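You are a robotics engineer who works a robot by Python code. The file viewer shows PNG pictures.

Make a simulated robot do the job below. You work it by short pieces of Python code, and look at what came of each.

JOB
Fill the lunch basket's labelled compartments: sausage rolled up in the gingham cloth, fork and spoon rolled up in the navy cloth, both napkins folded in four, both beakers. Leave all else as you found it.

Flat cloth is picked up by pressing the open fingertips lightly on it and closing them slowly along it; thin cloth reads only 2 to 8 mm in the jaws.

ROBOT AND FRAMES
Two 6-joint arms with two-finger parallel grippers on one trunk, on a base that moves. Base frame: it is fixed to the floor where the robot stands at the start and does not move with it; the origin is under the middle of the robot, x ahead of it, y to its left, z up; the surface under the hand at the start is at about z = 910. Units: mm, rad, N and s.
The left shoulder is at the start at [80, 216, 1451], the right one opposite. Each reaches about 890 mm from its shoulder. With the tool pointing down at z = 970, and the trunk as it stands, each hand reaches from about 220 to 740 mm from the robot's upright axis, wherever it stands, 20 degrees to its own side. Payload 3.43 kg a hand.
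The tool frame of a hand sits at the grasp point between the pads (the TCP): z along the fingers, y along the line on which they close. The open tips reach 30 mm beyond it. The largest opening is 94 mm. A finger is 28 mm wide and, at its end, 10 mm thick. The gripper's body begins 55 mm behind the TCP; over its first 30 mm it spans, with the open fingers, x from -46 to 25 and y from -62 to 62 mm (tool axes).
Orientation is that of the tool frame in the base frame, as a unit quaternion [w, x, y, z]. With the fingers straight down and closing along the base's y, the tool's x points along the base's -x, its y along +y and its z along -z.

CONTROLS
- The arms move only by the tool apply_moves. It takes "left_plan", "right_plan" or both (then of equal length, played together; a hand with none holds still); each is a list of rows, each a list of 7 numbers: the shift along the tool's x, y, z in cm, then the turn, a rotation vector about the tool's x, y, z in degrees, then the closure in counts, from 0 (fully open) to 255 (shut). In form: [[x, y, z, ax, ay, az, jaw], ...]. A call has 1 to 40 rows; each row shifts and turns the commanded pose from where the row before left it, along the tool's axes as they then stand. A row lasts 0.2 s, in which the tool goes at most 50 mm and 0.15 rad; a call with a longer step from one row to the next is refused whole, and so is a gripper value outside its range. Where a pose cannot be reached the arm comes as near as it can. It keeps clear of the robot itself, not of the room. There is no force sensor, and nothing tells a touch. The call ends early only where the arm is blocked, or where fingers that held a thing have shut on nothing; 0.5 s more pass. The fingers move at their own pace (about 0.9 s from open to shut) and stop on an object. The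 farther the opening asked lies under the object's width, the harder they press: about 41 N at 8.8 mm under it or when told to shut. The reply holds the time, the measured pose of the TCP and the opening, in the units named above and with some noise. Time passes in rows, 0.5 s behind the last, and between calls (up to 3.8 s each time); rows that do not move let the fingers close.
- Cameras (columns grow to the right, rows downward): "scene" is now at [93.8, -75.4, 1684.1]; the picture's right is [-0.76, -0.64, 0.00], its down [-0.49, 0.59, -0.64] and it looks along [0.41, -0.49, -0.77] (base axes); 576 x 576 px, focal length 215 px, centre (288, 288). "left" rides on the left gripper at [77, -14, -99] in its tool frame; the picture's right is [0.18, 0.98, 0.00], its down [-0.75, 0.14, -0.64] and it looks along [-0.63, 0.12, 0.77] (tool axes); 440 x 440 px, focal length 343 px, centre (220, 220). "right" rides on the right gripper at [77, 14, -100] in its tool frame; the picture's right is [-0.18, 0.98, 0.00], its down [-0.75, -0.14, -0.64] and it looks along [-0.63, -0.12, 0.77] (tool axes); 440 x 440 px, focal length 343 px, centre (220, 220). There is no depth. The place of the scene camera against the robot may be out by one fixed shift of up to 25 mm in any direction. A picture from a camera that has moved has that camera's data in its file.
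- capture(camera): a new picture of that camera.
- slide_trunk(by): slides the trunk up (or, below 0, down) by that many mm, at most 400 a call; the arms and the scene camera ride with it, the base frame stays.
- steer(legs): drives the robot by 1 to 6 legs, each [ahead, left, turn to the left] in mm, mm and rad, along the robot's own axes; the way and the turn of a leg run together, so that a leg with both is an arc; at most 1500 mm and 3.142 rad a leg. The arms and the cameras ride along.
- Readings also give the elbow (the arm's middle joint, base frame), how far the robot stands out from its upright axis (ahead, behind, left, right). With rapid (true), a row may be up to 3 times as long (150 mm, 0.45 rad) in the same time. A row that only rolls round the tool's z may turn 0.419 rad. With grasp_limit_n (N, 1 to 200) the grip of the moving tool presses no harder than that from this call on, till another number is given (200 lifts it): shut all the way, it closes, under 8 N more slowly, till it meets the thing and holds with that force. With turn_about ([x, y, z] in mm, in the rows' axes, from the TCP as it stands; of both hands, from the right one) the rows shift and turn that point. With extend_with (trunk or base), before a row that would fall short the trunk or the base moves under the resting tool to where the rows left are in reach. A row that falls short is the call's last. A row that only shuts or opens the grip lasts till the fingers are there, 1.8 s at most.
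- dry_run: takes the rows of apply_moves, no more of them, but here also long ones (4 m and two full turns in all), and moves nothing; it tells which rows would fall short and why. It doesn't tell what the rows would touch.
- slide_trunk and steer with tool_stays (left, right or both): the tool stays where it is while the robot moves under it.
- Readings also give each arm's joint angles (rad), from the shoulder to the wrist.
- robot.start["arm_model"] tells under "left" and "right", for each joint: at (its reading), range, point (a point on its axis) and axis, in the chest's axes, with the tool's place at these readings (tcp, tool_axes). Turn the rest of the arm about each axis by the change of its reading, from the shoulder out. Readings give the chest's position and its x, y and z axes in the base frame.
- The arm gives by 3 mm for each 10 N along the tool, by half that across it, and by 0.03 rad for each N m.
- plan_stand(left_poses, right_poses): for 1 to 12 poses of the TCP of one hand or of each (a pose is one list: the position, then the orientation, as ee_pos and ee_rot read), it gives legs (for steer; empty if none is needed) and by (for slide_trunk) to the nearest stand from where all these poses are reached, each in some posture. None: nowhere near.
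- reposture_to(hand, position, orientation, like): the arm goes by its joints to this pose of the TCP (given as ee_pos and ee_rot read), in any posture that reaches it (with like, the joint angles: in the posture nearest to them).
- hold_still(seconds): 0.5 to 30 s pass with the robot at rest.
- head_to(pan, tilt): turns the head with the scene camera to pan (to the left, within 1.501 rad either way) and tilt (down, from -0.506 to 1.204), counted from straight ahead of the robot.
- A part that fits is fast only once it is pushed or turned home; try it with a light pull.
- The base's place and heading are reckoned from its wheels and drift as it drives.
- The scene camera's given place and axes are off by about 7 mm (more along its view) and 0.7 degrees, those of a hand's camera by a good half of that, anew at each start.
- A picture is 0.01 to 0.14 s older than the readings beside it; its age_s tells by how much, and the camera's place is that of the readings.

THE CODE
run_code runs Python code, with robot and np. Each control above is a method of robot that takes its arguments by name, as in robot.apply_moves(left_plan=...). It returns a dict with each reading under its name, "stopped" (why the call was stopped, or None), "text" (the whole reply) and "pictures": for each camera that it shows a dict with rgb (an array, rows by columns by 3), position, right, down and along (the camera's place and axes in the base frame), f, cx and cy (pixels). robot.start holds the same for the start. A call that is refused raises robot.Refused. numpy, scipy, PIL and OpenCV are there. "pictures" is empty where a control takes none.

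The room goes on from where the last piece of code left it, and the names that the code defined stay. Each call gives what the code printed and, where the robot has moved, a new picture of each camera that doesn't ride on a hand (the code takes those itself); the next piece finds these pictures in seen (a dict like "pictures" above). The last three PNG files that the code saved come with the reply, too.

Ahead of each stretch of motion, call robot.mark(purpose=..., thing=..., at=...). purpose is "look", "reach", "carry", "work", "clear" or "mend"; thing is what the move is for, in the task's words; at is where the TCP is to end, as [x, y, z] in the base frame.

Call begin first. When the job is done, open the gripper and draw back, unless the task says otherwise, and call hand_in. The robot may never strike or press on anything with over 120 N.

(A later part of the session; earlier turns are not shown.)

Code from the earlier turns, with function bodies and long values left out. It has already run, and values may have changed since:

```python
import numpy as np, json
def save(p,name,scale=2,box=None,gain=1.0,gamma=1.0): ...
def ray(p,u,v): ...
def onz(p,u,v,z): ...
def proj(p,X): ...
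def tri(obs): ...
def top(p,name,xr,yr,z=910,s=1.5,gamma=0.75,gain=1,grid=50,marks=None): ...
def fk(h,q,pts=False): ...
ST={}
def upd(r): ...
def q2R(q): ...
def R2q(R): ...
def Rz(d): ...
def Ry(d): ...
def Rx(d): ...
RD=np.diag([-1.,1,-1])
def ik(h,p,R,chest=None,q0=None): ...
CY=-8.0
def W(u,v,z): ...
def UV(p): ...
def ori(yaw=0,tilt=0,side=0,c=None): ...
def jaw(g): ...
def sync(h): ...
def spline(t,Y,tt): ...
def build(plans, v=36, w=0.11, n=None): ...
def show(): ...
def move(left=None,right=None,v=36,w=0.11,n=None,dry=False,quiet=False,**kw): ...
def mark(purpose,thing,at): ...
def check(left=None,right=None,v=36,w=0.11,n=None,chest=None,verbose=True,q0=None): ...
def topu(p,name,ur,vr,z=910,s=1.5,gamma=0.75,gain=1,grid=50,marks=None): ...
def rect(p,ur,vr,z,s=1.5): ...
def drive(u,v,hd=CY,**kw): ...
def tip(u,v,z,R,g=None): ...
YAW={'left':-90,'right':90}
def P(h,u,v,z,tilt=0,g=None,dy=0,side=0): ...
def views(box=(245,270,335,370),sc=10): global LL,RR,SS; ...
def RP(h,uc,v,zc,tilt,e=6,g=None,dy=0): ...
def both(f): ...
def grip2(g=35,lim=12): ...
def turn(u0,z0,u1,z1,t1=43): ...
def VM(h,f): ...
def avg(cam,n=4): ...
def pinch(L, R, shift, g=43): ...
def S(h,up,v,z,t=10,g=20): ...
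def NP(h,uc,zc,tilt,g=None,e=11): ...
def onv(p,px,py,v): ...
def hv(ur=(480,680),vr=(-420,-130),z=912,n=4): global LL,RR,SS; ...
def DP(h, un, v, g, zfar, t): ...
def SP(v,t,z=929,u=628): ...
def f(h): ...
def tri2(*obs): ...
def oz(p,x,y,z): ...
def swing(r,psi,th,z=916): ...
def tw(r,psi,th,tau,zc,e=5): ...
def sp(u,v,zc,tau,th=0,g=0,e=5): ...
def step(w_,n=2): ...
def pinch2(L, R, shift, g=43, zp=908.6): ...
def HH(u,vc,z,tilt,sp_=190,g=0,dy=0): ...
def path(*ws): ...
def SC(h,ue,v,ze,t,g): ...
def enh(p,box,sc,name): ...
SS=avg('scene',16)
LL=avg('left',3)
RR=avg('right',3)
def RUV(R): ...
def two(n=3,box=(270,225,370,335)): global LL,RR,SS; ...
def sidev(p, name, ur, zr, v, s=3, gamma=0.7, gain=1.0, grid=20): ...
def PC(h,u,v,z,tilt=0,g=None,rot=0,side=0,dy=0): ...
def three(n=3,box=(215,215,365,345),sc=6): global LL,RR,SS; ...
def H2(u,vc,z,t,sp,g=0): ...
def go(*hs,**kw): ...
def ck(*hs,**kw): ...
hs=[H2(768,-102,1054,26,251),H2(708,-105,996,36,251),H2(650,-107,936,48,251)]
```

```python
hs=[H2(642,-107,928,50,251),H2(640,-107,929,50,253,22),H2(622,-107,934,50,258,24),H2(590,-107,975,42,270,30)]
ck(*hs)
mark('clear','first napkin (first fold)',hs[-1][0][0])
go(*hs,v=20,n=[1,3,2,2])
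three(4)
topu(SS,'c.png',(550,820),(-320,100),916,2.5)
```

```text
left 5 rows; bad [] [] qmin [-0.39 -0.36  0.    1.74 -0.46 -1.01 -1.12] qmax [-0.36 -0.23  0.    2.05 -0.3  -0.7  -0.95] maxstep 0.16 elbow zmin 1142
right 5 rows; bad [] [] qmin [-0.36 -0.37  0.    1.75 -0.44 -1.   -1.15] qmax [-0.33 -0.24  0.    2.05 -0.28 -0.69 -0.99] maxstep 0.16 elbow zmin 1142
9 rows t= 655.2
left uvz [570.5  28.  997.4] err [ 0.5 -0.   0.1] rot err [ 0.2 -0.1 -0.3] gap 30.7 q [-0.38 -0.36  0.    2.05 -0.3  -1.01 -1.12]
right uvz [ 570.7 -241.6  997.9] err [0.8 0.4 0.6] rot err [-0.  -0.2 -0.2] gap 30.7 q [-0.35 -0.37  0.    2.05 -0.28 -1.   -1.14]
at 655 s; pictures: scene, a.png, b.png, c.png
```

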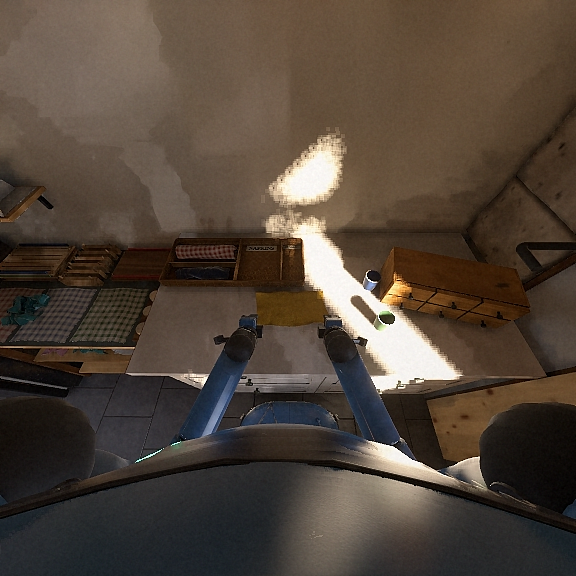

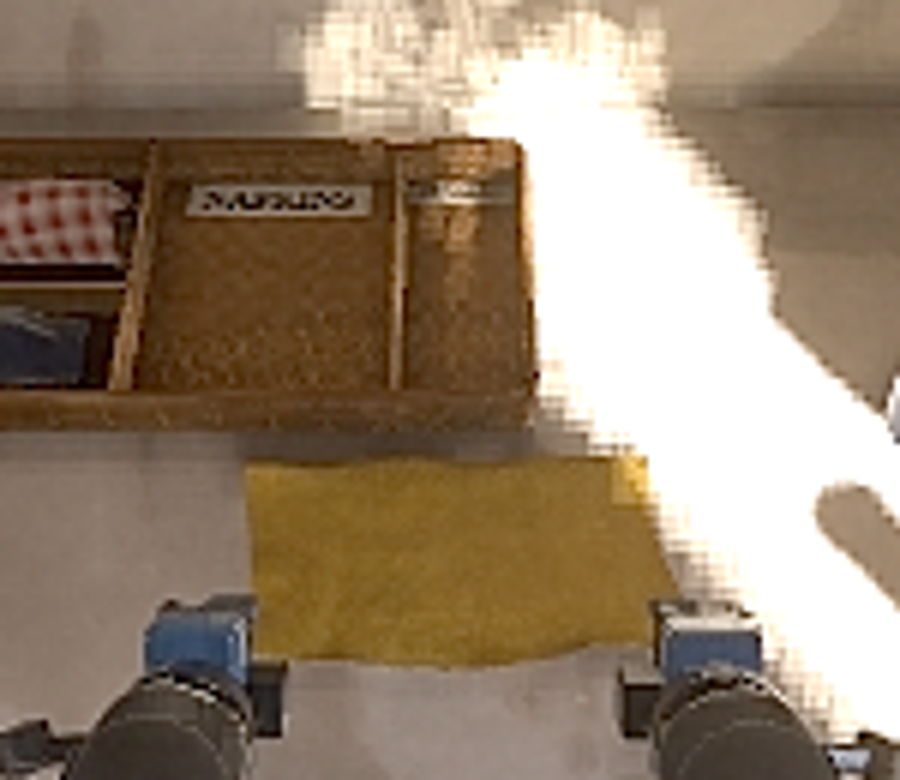

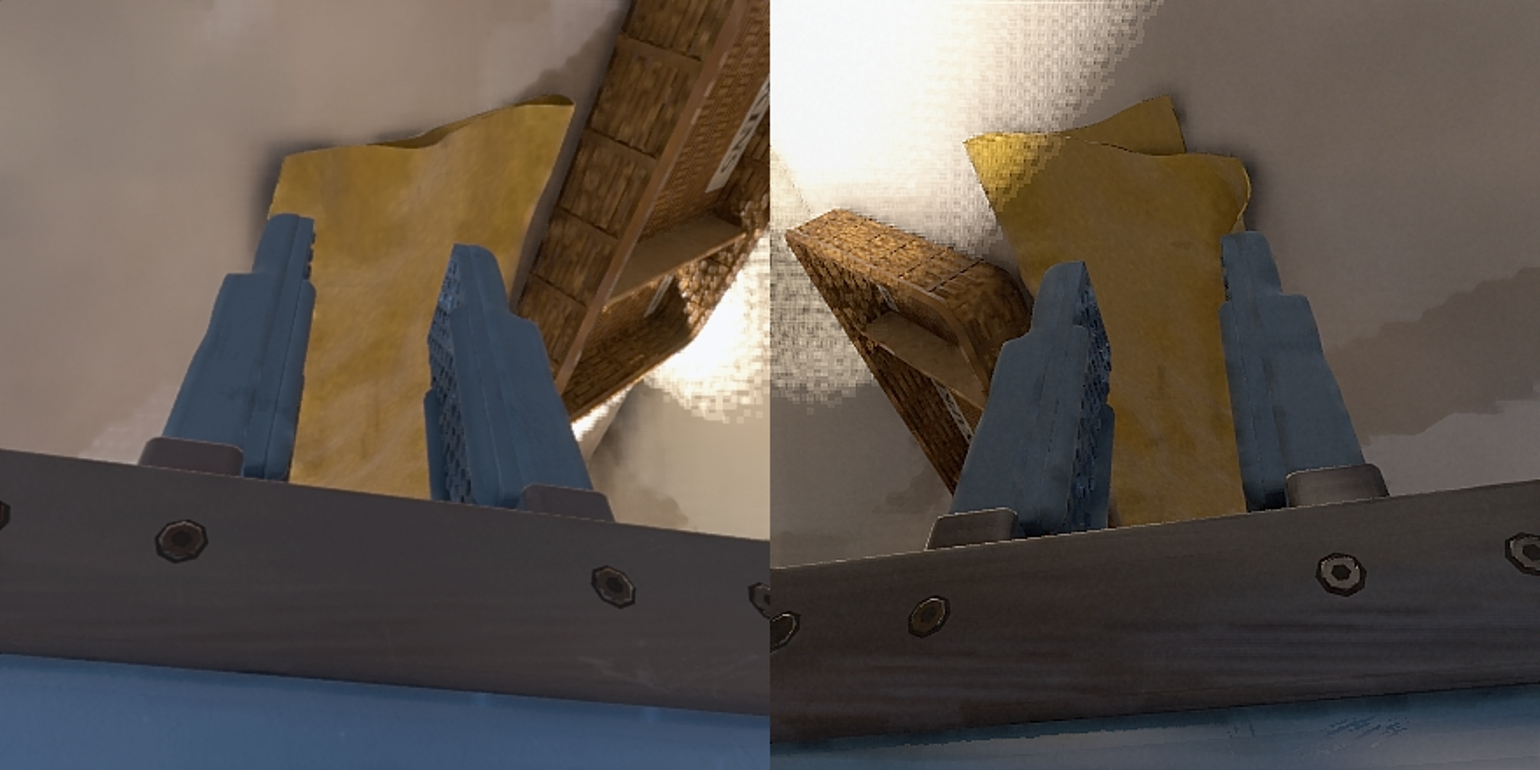

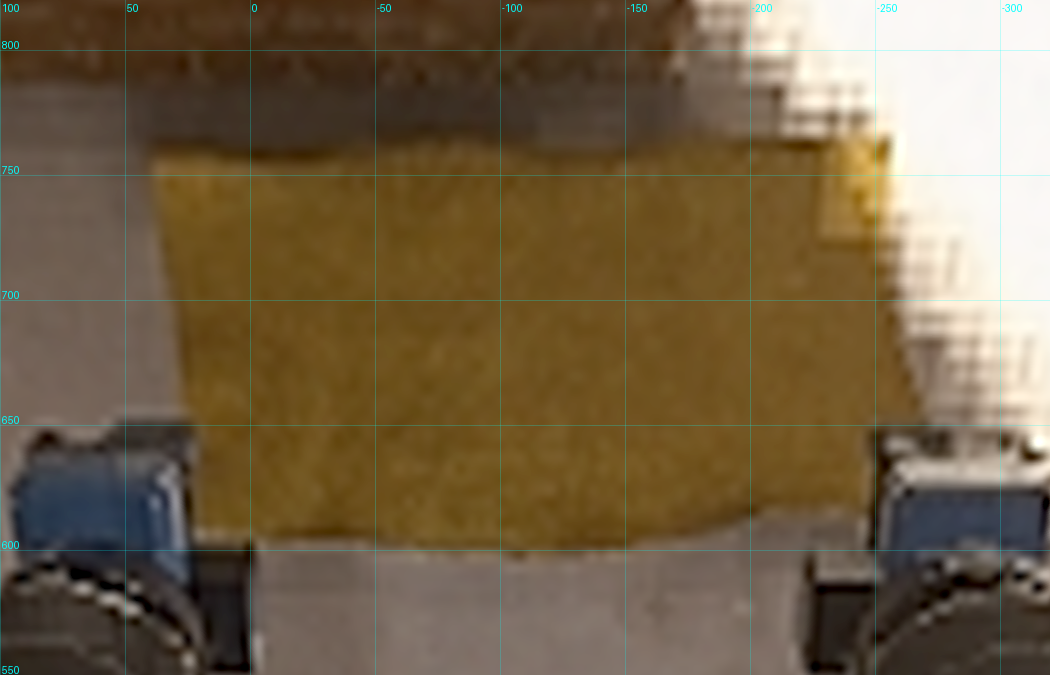

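```python
three(6)
print('L top corner',oz(LL,284/1.75,157/1.75,916),'L fold',oz(LL,573/1.75,100/1.75,917))
print('R top corner',oz(RR,(1243-770)/1.75,157/1.75,916),'R bottom corner',oz(RR,(1171-770)/1.75,97/1.75,913),'R fold',oz(RR,(965-770)/1.75,143/1.75,917))
save(LL,'a.png',4,box=(120,30,350,200),gamma=0.8); save(RR,'b.png',4,box=(90,30,320,200),gamma=0.8)
```

```text
L top corner [603.6  34.7 916. ] L fold [754.6  44.8 917. ]
R top corner [ 607.6 -252.7  916. ] R bottom corner [ 636.3 -268.1  913. ] R fold [ 770.6 -244.2  917. ]
at 655 s; pictures: a.png, b.png
```

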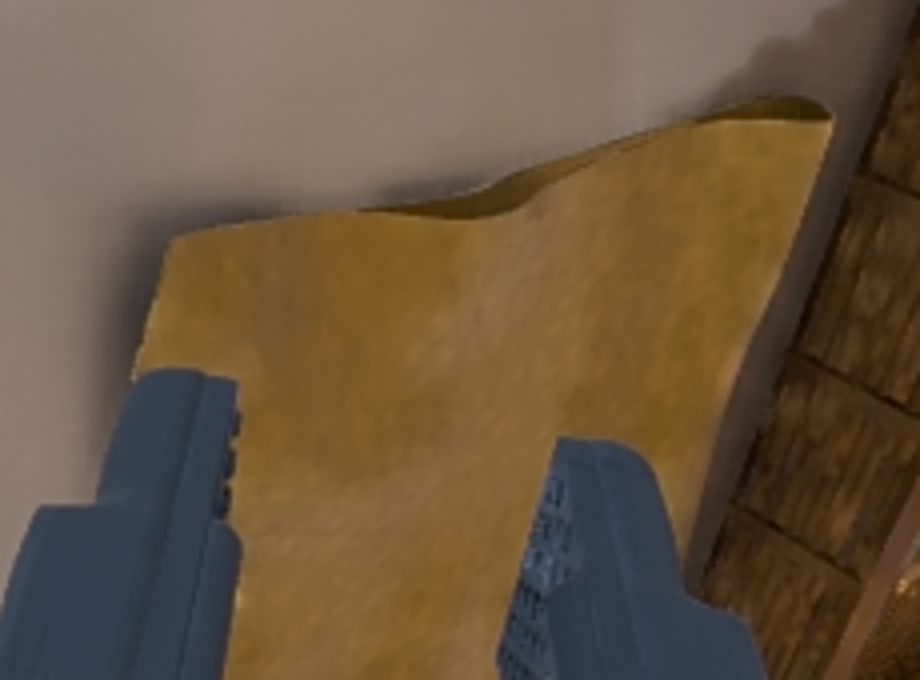

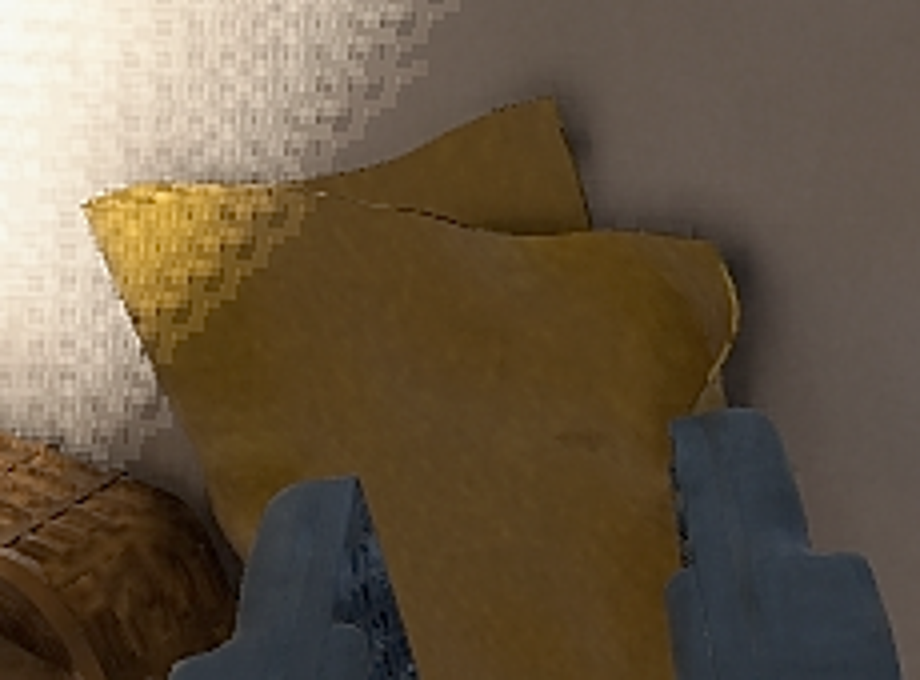

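```python
uL,uR=633,638; vL,vR=13,-234
def HP(z,g,t=3,du=0): return (P('left',uL-g/2+du,vL,z,t,g),P('right',uR-g/2+du,vR,z,t,g))
hs=[HP(955,42,12),HP(925,42),HP(909.6,42)]
ck(*hs)
mark('mend','first napkin (top layer overshoots)',hs[-1][0][0])
go(*hs,v=[30,20,8])
three(3)
```

```text
left 8 rows; bad [] [] qmin [-0.39 -0.36  0.    1.6  -0.3  -1.68 -1.31] qmax [-0.26  0.09  0.    2.05 -0.01 -1.01 -1.11] maxstep 0.15 elbow zmin 1139
right 8 rows; bad [] [] qmin [-0.35 -0.37  0.    1.59 -0.28 -1.68 -1.35] qmax [-0.22  0.09  0.    2.05 -0.01 -1.   -1.15] maxstep 0.16 elbow zmin 1139
9 rows t= 657.4
left uvz [610.5  12.3 941.6] err [ 0.1 -0.7  2. ] rot err [0.1 0.1 0. ] gap 42.9 q [-0.26  0.09  0.    1.6  -0.02 -1.64 -1.31]
right uvz [ 616.2 -233.3  941.6] err [0.7 0.7 2. ] rot err [-0.  -0.2 -0.3] gap 41.8 q [-0.22  0.09  0.    1.6  -0.01 -1.64 -1.35]
at 657 s; pictures: scene, a.png, b.png
```

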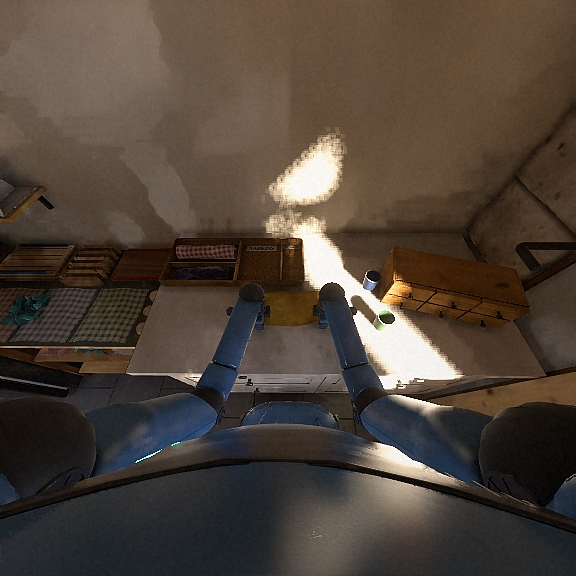

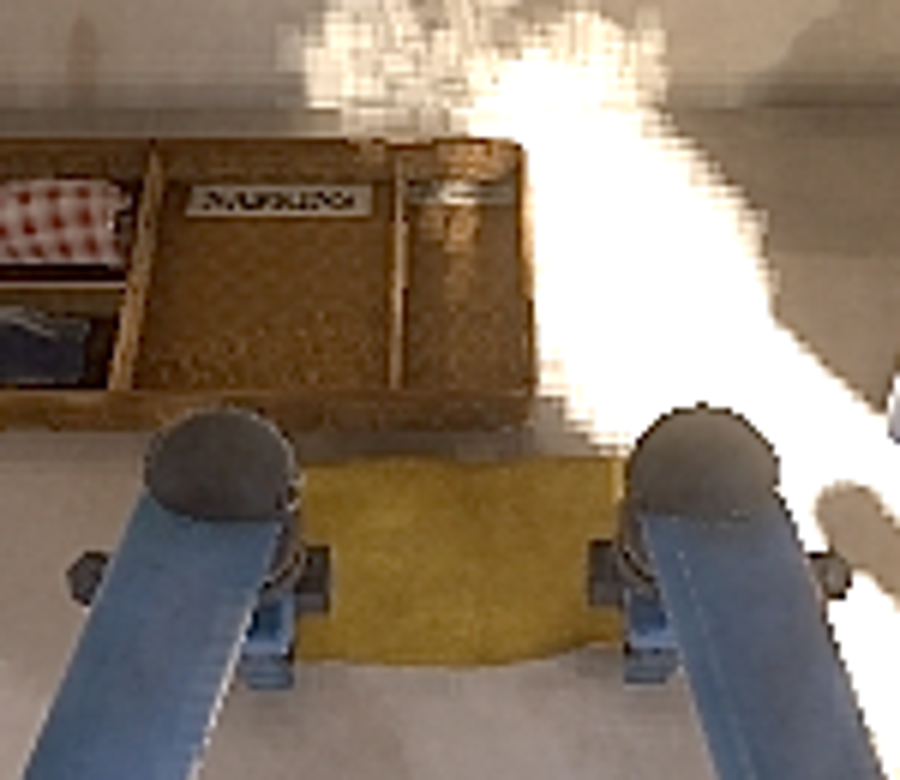

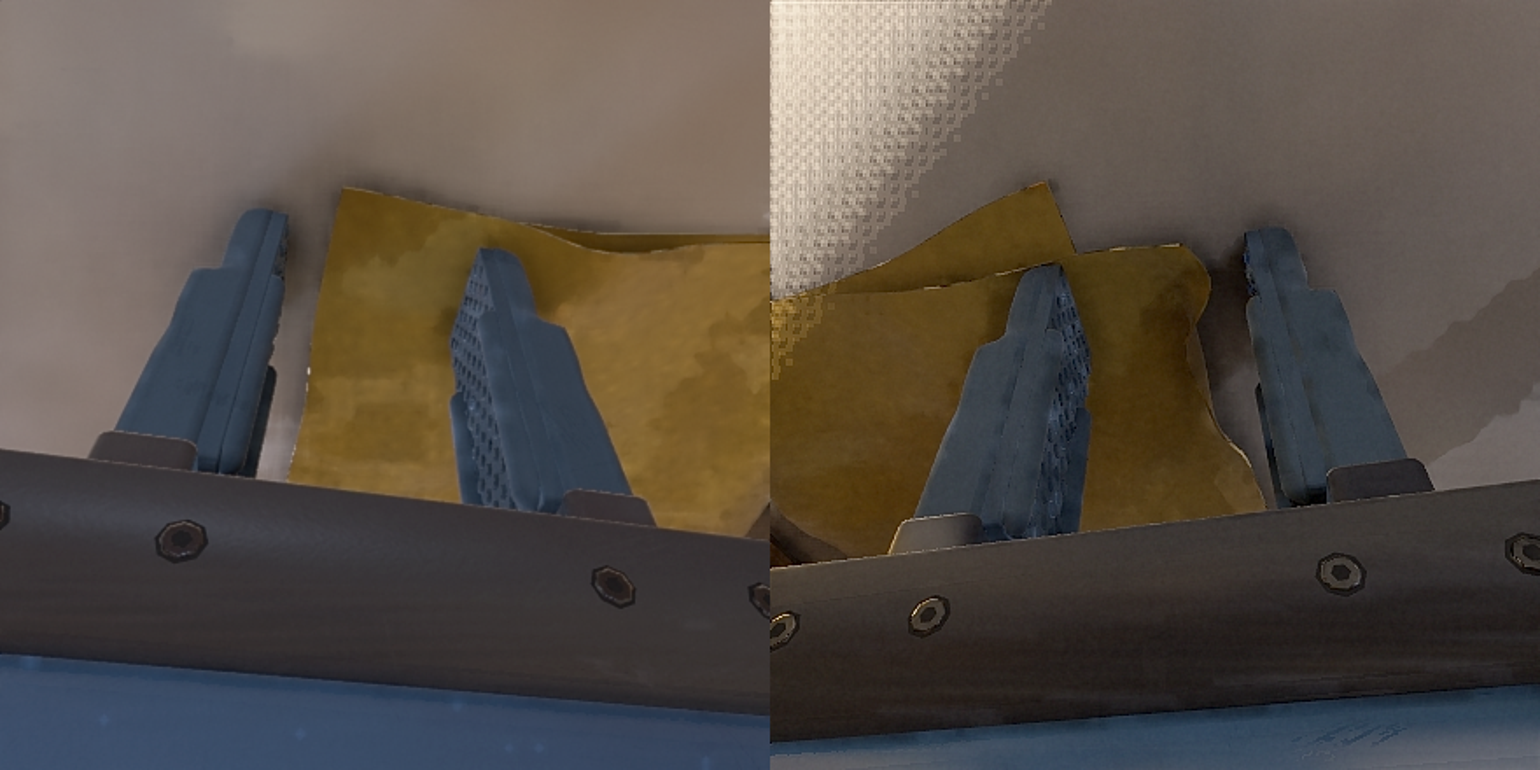

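```python
hs=[(P('left',uL-2.5,vL,909.2,1.5,0),P('right',uR-2.5,vR,909.2,1.5,0))]
go(*hs,n=[9],grasp_limit_n=200)
three(3)
```

```text
9 rows t= 659.5
left uvz [629.9  12.8 941.7] err [ 0.1 -0.2  2.5] rot err [ 0.   0.1 -0.2] gap 2.2 q [-0.24  0.16  0.    1.51 -0.01 -1.65 -1.33]
right uvz [ 634.6 -233.   941.5] err [-0.1  1.   2.3] rot err [-0.1 -0.3 -0. ] gap 1.9 q [-0.21  0.16  0.    1.51 -0.01 -1.64 -1.36]
at 660 s; pictures: scene, a.png, b.png
```

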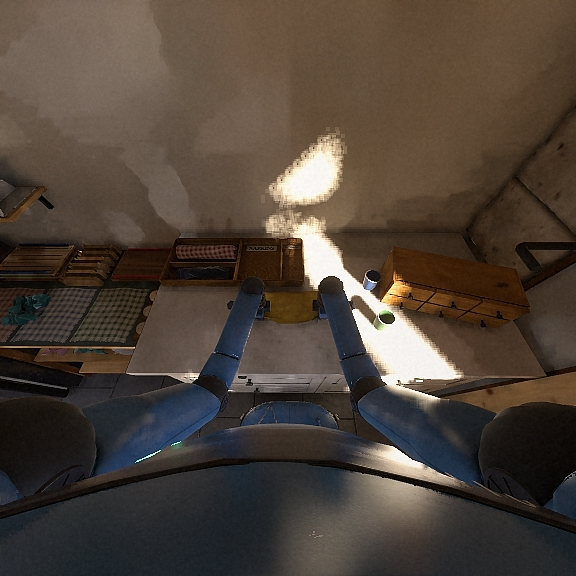

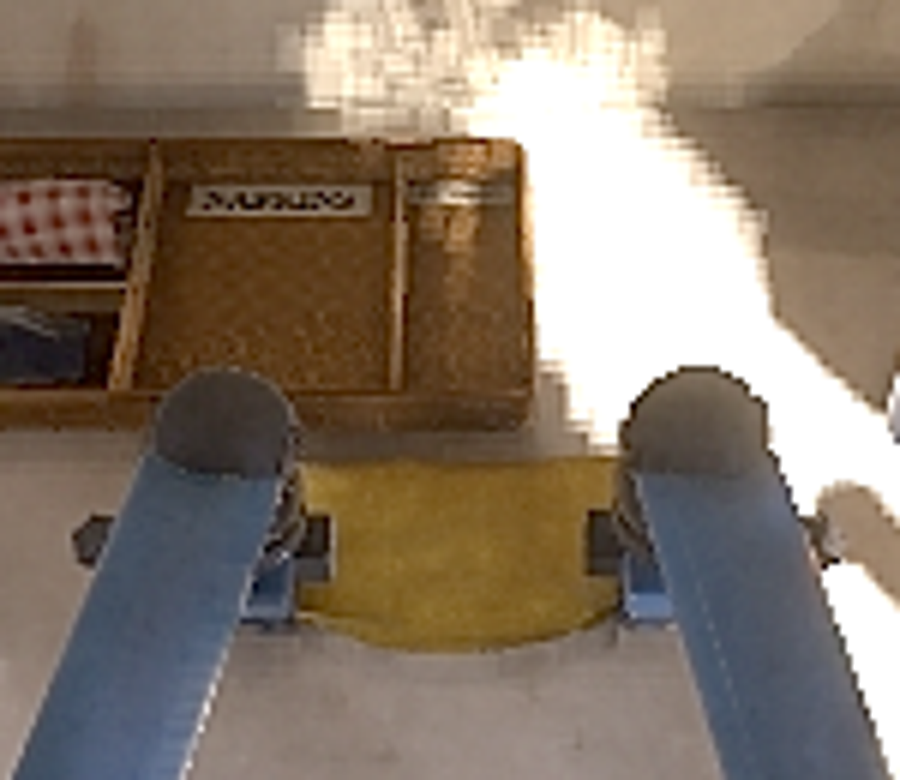

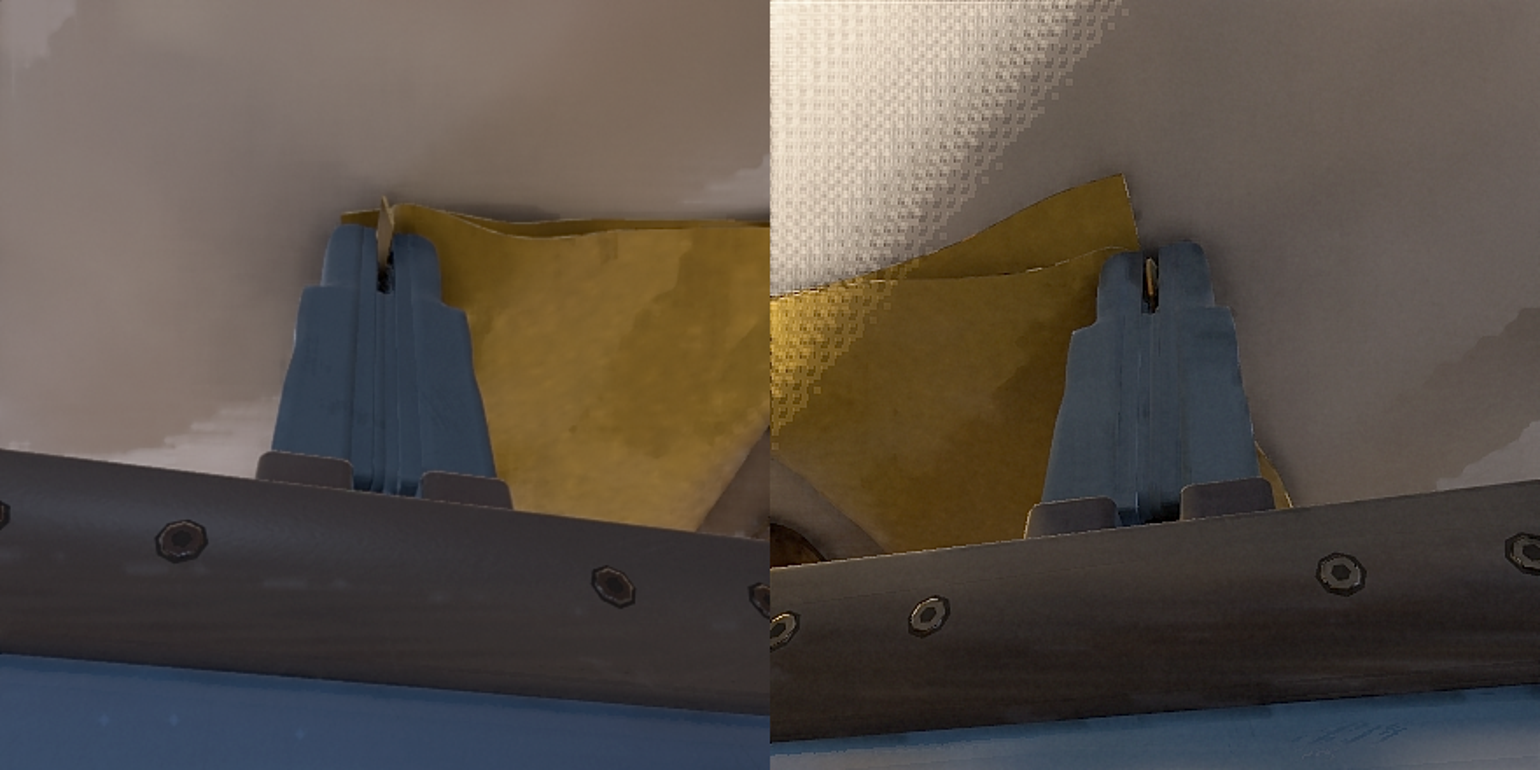

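```python
def H3(u,z,t,vl=12,vr=-236,du=3): return (P('left',u-du,vl,z,t,0),P('right',u+du,vr,z,t,0))
hs=[H3(648,938,5),H3(720,1003,14),H3(786,1040,22),H3(784,1026,23,11,-237),H3(720,979,34,10,-238),H3(660,933,47,9,-239)]
ck(*hs)
mark('mend','first napkin (lay the top layer again)',hs[-1][0][0])
go(*hs,v=[18,24,22,8,18,16])
three(4)
topu(SS,'c.png',(550,820),(-320,100),916,2.5)
```

```text
left 13 rows; bad [] [] qmin [-0.38 -0.19  0.    1.5  -0.39 -1.68 -1.37] qmax [-0.21  0.39  0.    1.75 -0.01 -0.79 -1.03] maxstep 0.16 elbow zmin 1139
right 13 rows; bad [] [] qmin [-0.29 -0.2   0.    1.5  -0.31 -1.67 -1.41] qmax [-0.17  0.4   0.    1.75 -0.   -0.76 -1.15] maxstep 0.17 elbow zmin 1139
23 rows t= 664.6
left uvz [635.7   8.6 954.1] err [ 0.6 -0.4  0.6] rot err [0.1 0.2 0. ] gap 2.2 q [-0.38 -0.2   0.    1.74 -0.38 -0.8  -1.03]
right uvz [ 641.9 -238.6  954.3] err [0.8 0.4 0.8] rot err [ 0.3 -0.2  0.1] gap 1.9 q [-0.29 -0.2   0.    1.74 -0.3  -0.76 -1.15]
at 665 s; pictures: scene, a.png, b.png, c.png
```

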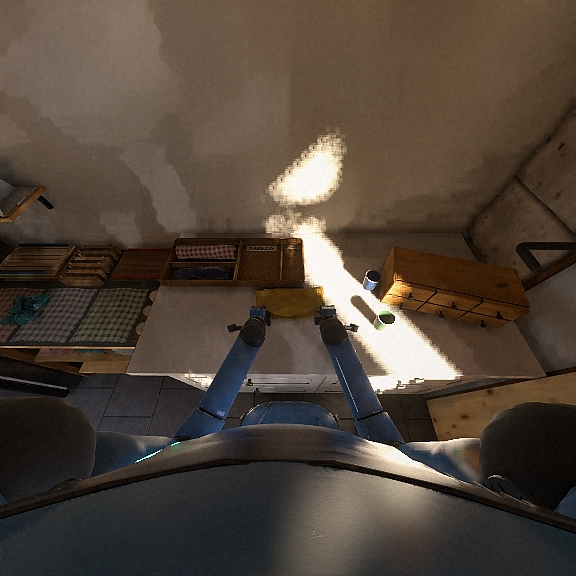

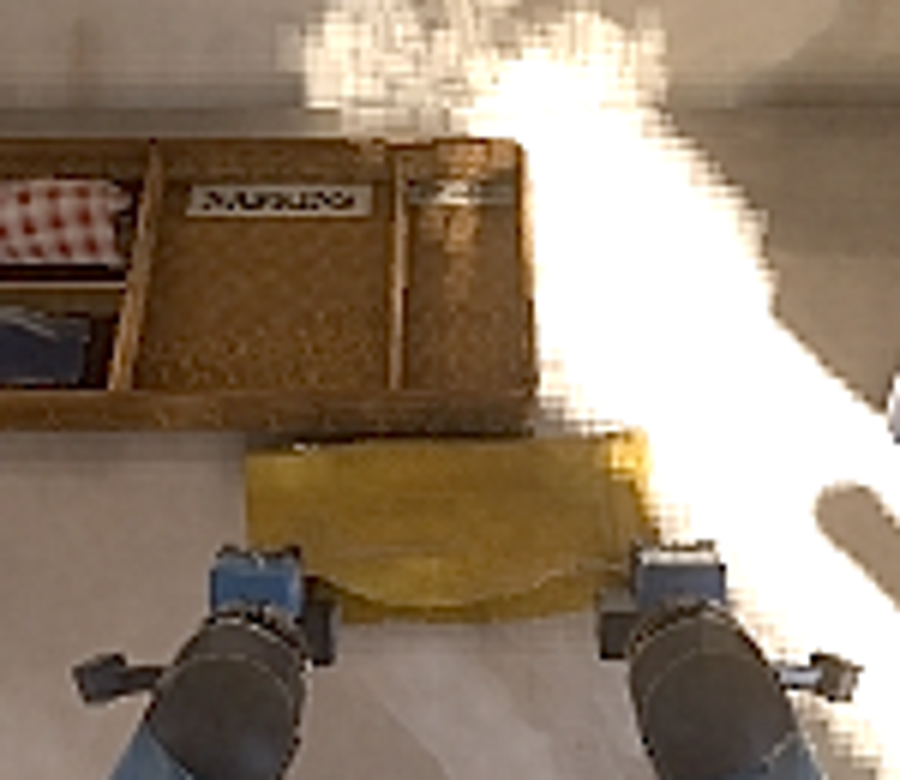

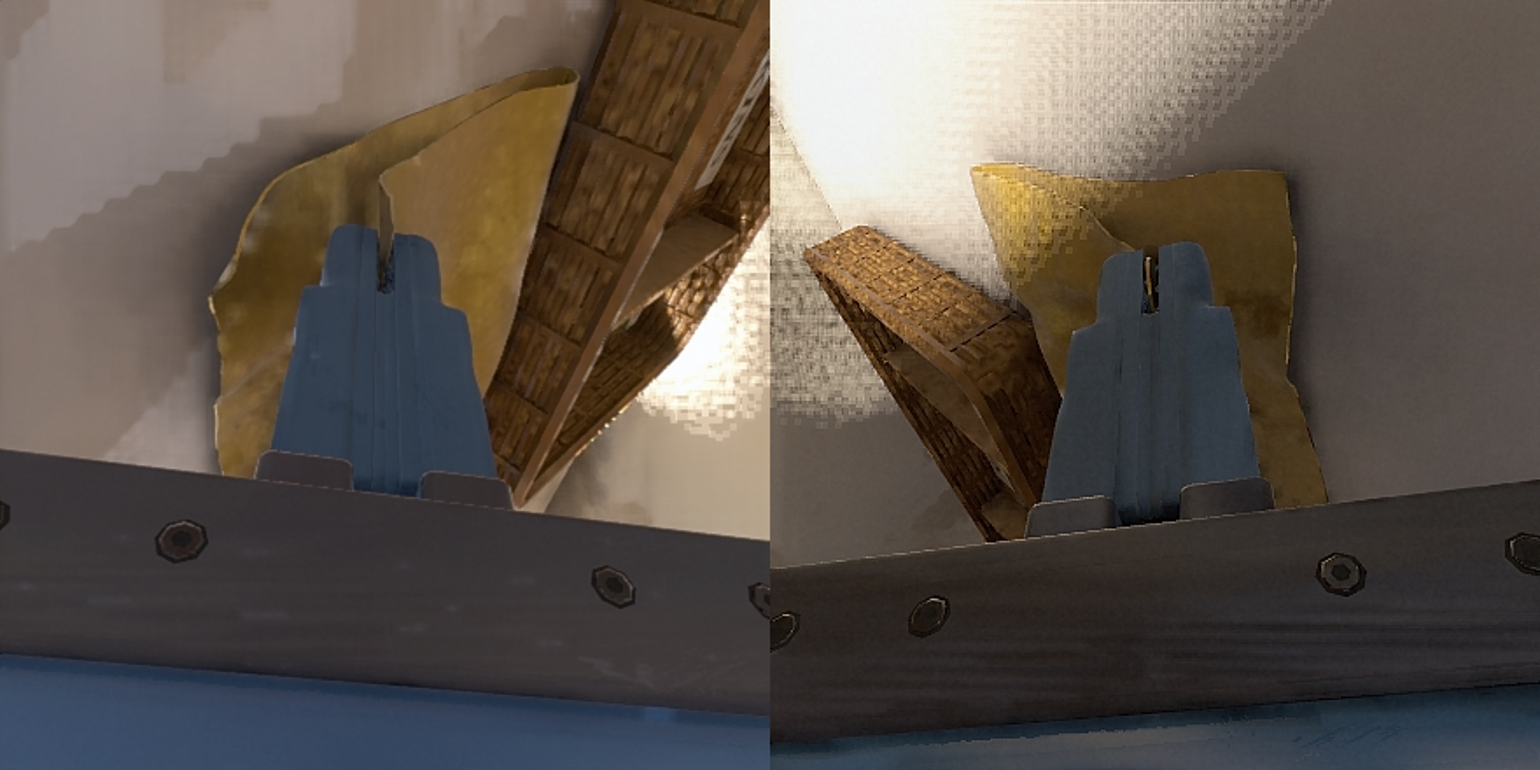

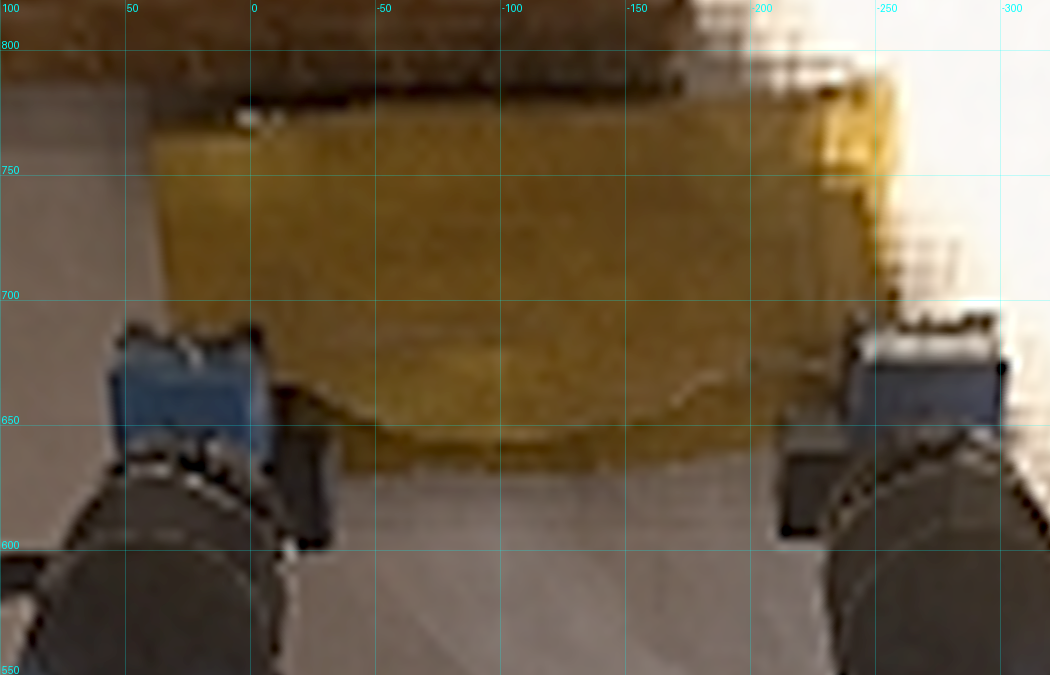

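```python
def H3(u,z,t,vl=9,vr=-239,du=3,g=0): return (P('left',u-du,vl,z,t,g),P('right',u+du,vr,z,t,g))
hs=[H3(652,927,50),H3(650,928,50,10,-240,3,20),H3(630,934,50,12,-243,3,22),H3(595,985,38,30,-255,0,34)]
ck(*hs)
mark('clear','first napkin (first fold)',hs[-1][0][0])
go(*hs,v=20,n=[1,3,2,2])
three(5)
topu(SS,'c.png',(550,820),(-320,100),916,2.5)
```

```text
left 5 rows; bad [] [] qmin [-0.42 -0.33  0.    1.72 -0.49 -1.14 -1.19] qmax [-0.35 -0.2   0.    2.08 -0.23 -0.71 -0.91] maxstep 0.23 elbow zmin 1140
right 5 rows; bad [] [] qmin [-0.32 -0.34  0.    1.72 -0.39 -1.12 -1.27] qmax [-0.27 -0.2   0.    2.09 -0.19 -0.67 -1.05] maxstep 0.24 elbow zmin 1141
10 rows t= 667.6
left uvz [ 577.3   29.6 1009.4] err [ 0.8 -0.4  0.8] rot err [ 0.   0.  -0.2] gap 34.0 q [-0.35 -0.32  0.    2.08 -0.23 -1.14 -1.2 ]
right uvz [ 577.7 -254.8 1009.6] err [1.2 0.2 1. ] rot err [0.3 0.1 0.1] gap 34.0 q [-0.27 -0.33  0.    2.09 -0.18 -1.12 -1.28]
at 668 s; pictures: scene, a.png, b.png, c.png
```

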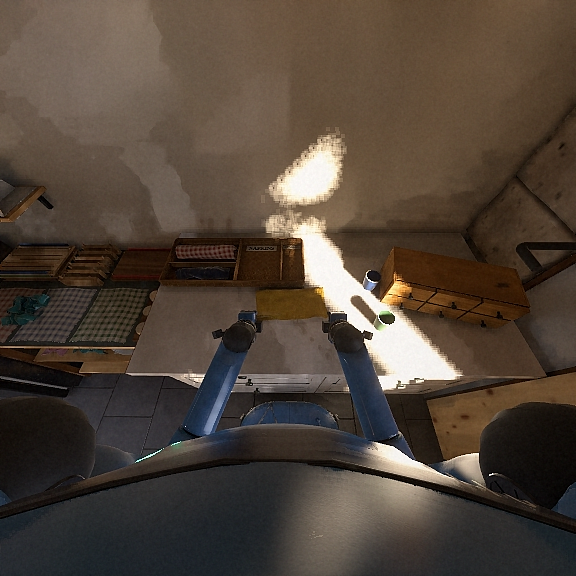

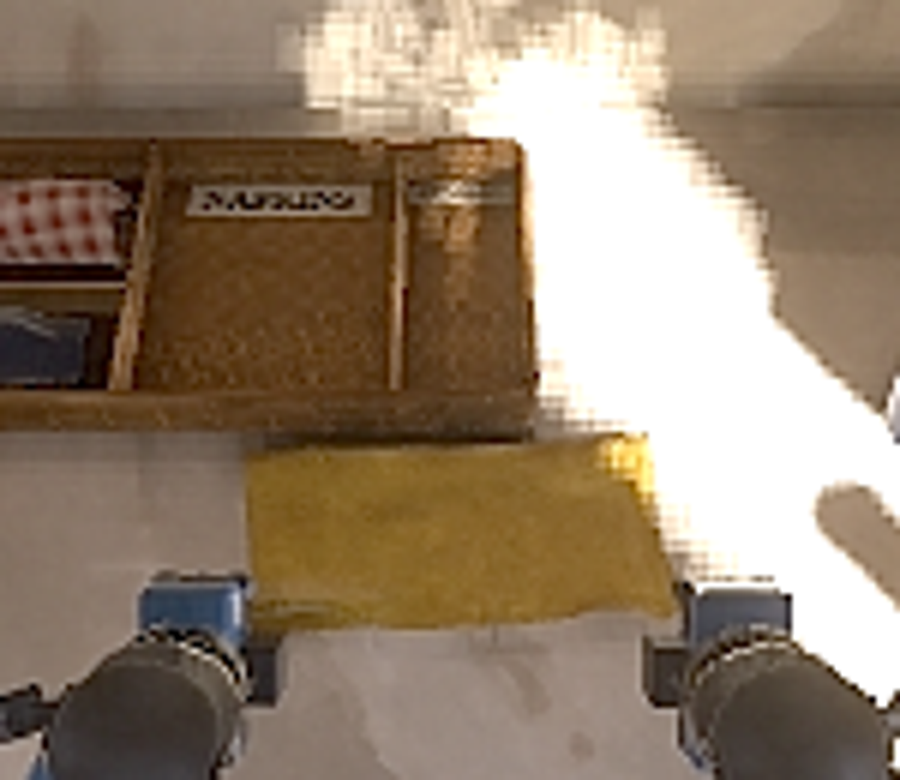

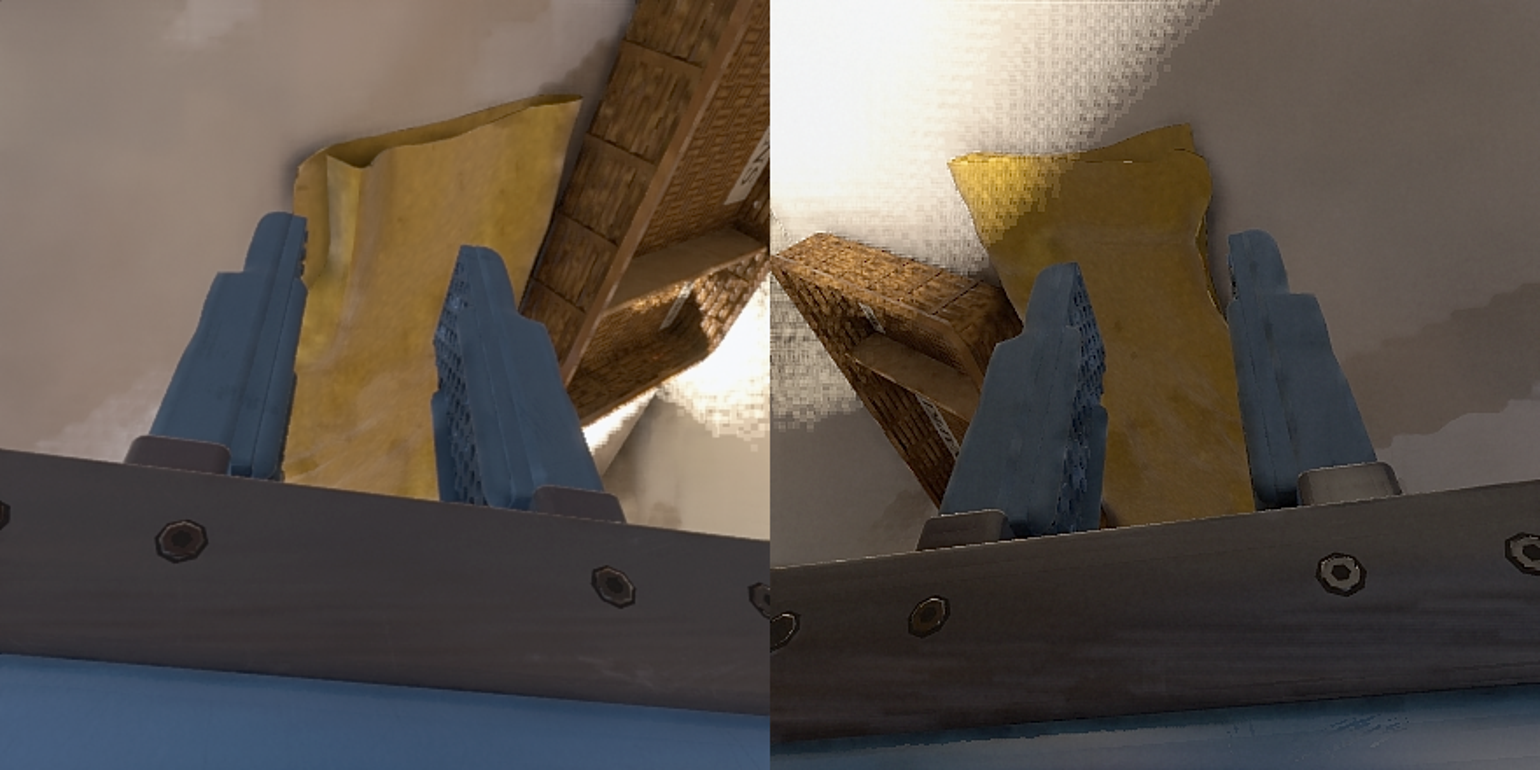

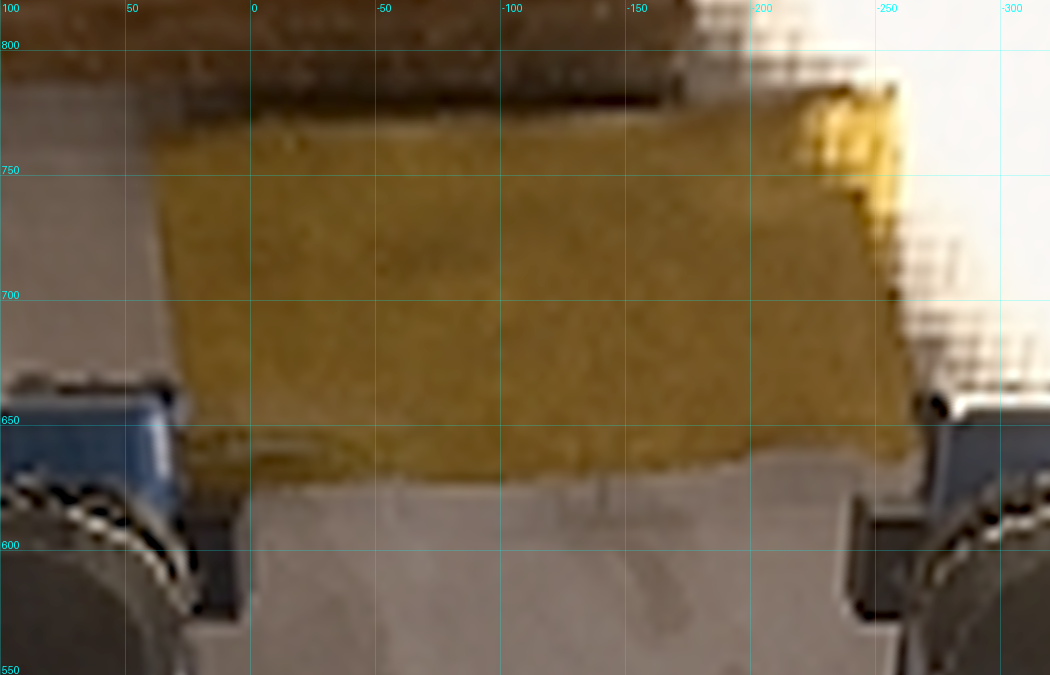

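```python
def segd(a,b,c,d):
    t=np.linspace(0,1,25)[:,None]; A=a+(b-a)*t; B=c+(d-c)*t
    return np.linalg.norm(A[:,None]-B[None],axis=2).min()
def CP(h,u,v,z,g,rot,lean,tilt=0):
    # hand of the standard pair turned by rot about z; lean>0: fingers point away from the robot (about the closing axis)
    R=Rz(CY)@Ry(-lean)@Rz(rot)@Ry(-tilt)@Rz(YAW[h])@RD
    return tip(u,v,z,R,g)
def ev(Lp,Rp,bv,cz,bu=144,hd=-8):
    b=W(bu,bv,0); ch=[b[0],b[1],cz,hd]; o={}
    for h,p in(('left',Lp),('right',Rp)):
        q,e,el=ik(h,p[0],p[1],ch,None); w=p[0]-205*p[1][:,2]
        o[h]=(q,e,np.array(el),w,p[0]-60*p[1][:,2])
    L,R=o['left'],o['right']
    d=[segd(L[2],L[3],R[2],R[3]),segd(L[2],L[3],R[3],R[4]),segd(L[3],L[4],R[2],R[3]),segd(L[3],L[4],R[3],R[4])]
    return np.round([L[1],R[1]],1),np.round(d),L[0].round(2),R[0].round(2)
for bv in (0,35,80):
  for cz in (1503,1400):
    for lf,ln in [(0,15),(5,25)]:
        print(bv,cz,lf,ln,*ev(CP('left',755,-107,912,43,-90,lf),CP('right',645,-114,912,43,-90,ln),bv,cz))
print('mirror')
for bv in (-220,-260):
  for cz in (1503,1400):
    for lf,ln in [(0,15),(5,25)]:
        print(bv,cz,lf,ln,*ev(CP('left',645,-114,912,43,90,ln),CP('right',755,-107,912,43,90,lf),bv,cz))
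```

```text
0 1503 0 15 [24.6  0. ] [122. 122. 171. 134.] [-0.55  0.94  0.    0.22  0.   -1.08 -2.6 ] [-0.27  0.05  0.    1.62 -0.07 -1.42  0.28]
0 1503 5 25 [13.8  0. ] [144. 144. 190. 141.] [-0.56  0.93  0.    0.22 -0.05 -1.03 -2.56] [-0.31 -0.05  0.    1.69 -0.14 -1.23  0.32]
0 1400 0 15 [0. 0.] [101. 101. 171. 134.] [-0.55  0.9   0.    0.61  0.   -1.51 -2.6 ] [-0.27  0.09  0.    1.9  -0.07 -1.74  0.25]
0 1400 5 25 [0. 0.] [113. 113. 190. 141.] [-0.56  0.8   0.    0.8  -0.05 -1.52 -2.58] [-0.31 -0.02  0.    1.98 -0.13 -1.55  0.28]
35 1503 0 15 [37.1  0. ] [124. 124. 171. 134.] [-0.59  0.94  0.    0.22  0.   -1.04 -2.55] [-0.18  0.03  0.    1.65 -0.05 -1.42  0.18]
35 1503 5 25 [26.8  0. ] [146. 146. 190. 141.] [-0.61  0.93  0.    0.22 -0.06 -1.   -2.51] [-0.2  -0.08  0.    1.72 -0.09 -1.22  0.22]
35 1400 0 15 [3.5 0. ] [117. 117. 171. 134.] [-0.59  1.09  0.    0.22  0.   -1.3  -2.55] [-0.18  0.07  0.    1.93 -0.05 -1.74  0.17]
35 1400 5 25 [0. 0.] [125. 125. 190. 141.] [-0.61  0.92  0.    0.57 -0.05 -1.42 -2.52] [-0.2  -0.04  0.    2.01 -0.09 -1.54  0.19]
80 1503 0 15 [54.8  0. ] [127. 127. 171. 134.] [-0.65  0.95  0.    0.22  0.   -1.   -2.49] [-0.06  0.01  0.    1.67 -0.02 -1.42  0.06]
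80 1503 5 25 [45.  0.] [149. 149. 190. 141.] [-0.67  0.94  0.    0.22 -0.06 -0.96 -2.45] [-0.07 -0.09  0.    1.74 -0.03 -1.21  0.07]
80 1400 0 15 [21.2  0. ] [121. 121. 171. 134.] [-0.65  1.1   0.    0.22  0.   -1.24 -2.49] [-0.06  0.06  0.    1.94 -0.02 -1.74  0.05]
80 1400 5 25 [10.6  0. ] [142. 142. 190. 141.] [-0.67  1.09  0.    0.22 -0.06 -1.21 -2.46] [-0.07 -0.06  0.    2.03 -0.03 -1.53  0.06]
mirror
-220 1503 0 15 [ 0.  26.5] [115. 171. 115. 134.] [-0.3   0.06  0.    1.62 -0.08 -1.42  0.3 ] [-0.55  0.94  0.    0.22  0.   -1.07 -2.59]
-220 1503 5 25 [ 0.  15.8] [138. 190. 138. 141.] [-0.33 -0.04  0.    1.69 -0.15 -1.23  0.35] [-0.57  0.93  0.    0.22 -0.05 -1.02 -2.55]
-220 1400 0 15 [0. 0.] [ 92. 171.  92. 134.] [-0.3   0.1   0.    1.89 -0.08 -1.74  0.27] [-0.55  0.92  0.    0.56  0.   -1.49 -2.59]
-220 1400 5 25 [0. 0.] [103. 190. 103. 141.] [-0.33 -0.01  0.    1.98 -0.14 -1.55  0.3 ] [-0.57  0.82  0.    0.77 -0.05 -1.51 -2.57]
-260 1503 0 15 [ 0.  41.1] [118. 171. 118. 134.] [-0.19  0.03  0.    1.65 -0.05 -1.42  0.19] [-0.61  0.95  0.    0.22  0.   -1.03 -2.54]
-260 1503 5 25 [ 0.  30.9] [141. 190. 141. 141.] [-0.21 -0.07  0.    1.72 -0.1  -1.22  0.23] [-0.62  0.94  0.    0.22 -0.06 -0.99 -2.49]
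-260 1400 0 15 [0.  7.5] [109. 171. 109. 134.] [-0.19  0.07  0.    1.93 -0.05 -1.74  0.18] [-0.61  1.09  0.    0.22  0.   -1.28 -2.54]
-260 1400 5 25 [0. 0.] [121. 190. 121. 141.] [-0.21 -0.04  0.    2.01 -0.09 -1.54  0.2 ] [-0.63  0.97  0.    0.46 -0.05 -1.36 -2.51]
at 668 s; pictures: none, as the robot has not moved
```

```python
for bv,cz in [(-103,1503),(-60,1503),(-103,1470),(-50,1470),(0,1450),(35,1420)]:
    for lf,ln in [(0,18),(3,22)]:
        print(bv,cz,lf,ln,*ev(CP('left',753,-107,912,56,-86,lf),CP('right',652,-114,912,56,-86,ln),bv,cz))
print(ST['robot x, y, heading'],UV([*ST['robot x, y, heading'][:2],0]),ST['chest position'])
```

```text
-103 1503 0 18 [0. 0.] [101. 101. 174. 129.] [-0.39  0.76  0.    0.55 -0.   -1.31 -2.68] [-0.52  0.15  0.    1.49 -0.16 -1.37  0.46]
-103 1503 3 22 [0. 0.] [100. 100. 178. 130.] [-0.4   0.68  0.    0.69 -0.02 -1.32 -2.67] [-0.54  0.11  0.    1.52 -0.2  -1.3   0.49]
-60 1503 0 18 [4.5 0. ] [121. 121. 174. 129.] [-0.46  0.92  0.    0.22 -0.   -1.13 -2.61] [-0.43  0.1   0.    1.56 -0.13 -1.37  0.36]
-60 1503 3 22 [0. 0.] [119. 119. 178. 130.] [-0.47  0.83  0.    0.41 -0.03 -1.19 -2.59] [-0.44  0.06  0.    1.59 -0.17 -1.3   0.39]
-103 1470 0 18 [0. 0.] [ 86.  86. 174. 129.] [-0.39  0.7   0.    0.77 -0.   -1.47 -2.68] [-0.52  0.15  0.    1.59 -0.16 -1.47  0.45]
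-103 1470 3 22 [0. 0.] [ 88.  88. 178. 130.] [-0.4   0.64  0.    0.87 -0.02 -1.46 -2.67] [-0.54  0.11  0.    1.62 -0.2  -1.41  0.47]
-50 1470 0 18 [0. 0.] [106. 106. 174. 129.] [-0.48  0.84  0.    0.49 -0.   -1.34 -2.6 ] [-0.4   0.09  0.    1.67 -0.12 -1.47  0.33]
-50 1470 3 22 [0. 0.] [106. 106. 178. 130.] [-0.49  0.76  0.    0.65 -0.02 -1.37 -2.58] [-0.42  0.05  0.    1.7  -0.16 -1.4   0.35]
0 1450 0 18 [4.5 0. ] [121. 121. 174. 129.] [-0.55  1.01  0.    0.22  0.   -1.21 -2.52] [-0.28  0.05  0.    1.78 -0.08 -1.53  0.2 ]
0 1450 3 22 [0. 0.] [120. 120. 178. 130.] [-0.56  0.92  0.    0.41 -0.03 -1.28 -2.51] [-0.29  0.    0.    1.81 -0.11 -1.45  0.21]
35 1420 0 18 [7.9 0. ] [122. 122. 174. 129.] [-0.59  1.06  0.    0.22  0.   -1.25 -2.48] [-0.18  0.04  0.    1.89 -0.06 -1.62  0.1 ]
35 1420 3 22 [1.2 0. ] [128. 128. 178. 130.] [-0.61  1.06  0.    0.22 -0.03 -1.23 -2.46] [-0.19 -0.    0.    1.92 -0.07 -1.54  0.11]
[128.2, -122.0, -0.137] [ 143.93148473 -102.97071284    0.        ] [128.8, -122.5, 1502.8]
at 668 s; pictures: none, as the robot has not moved
```

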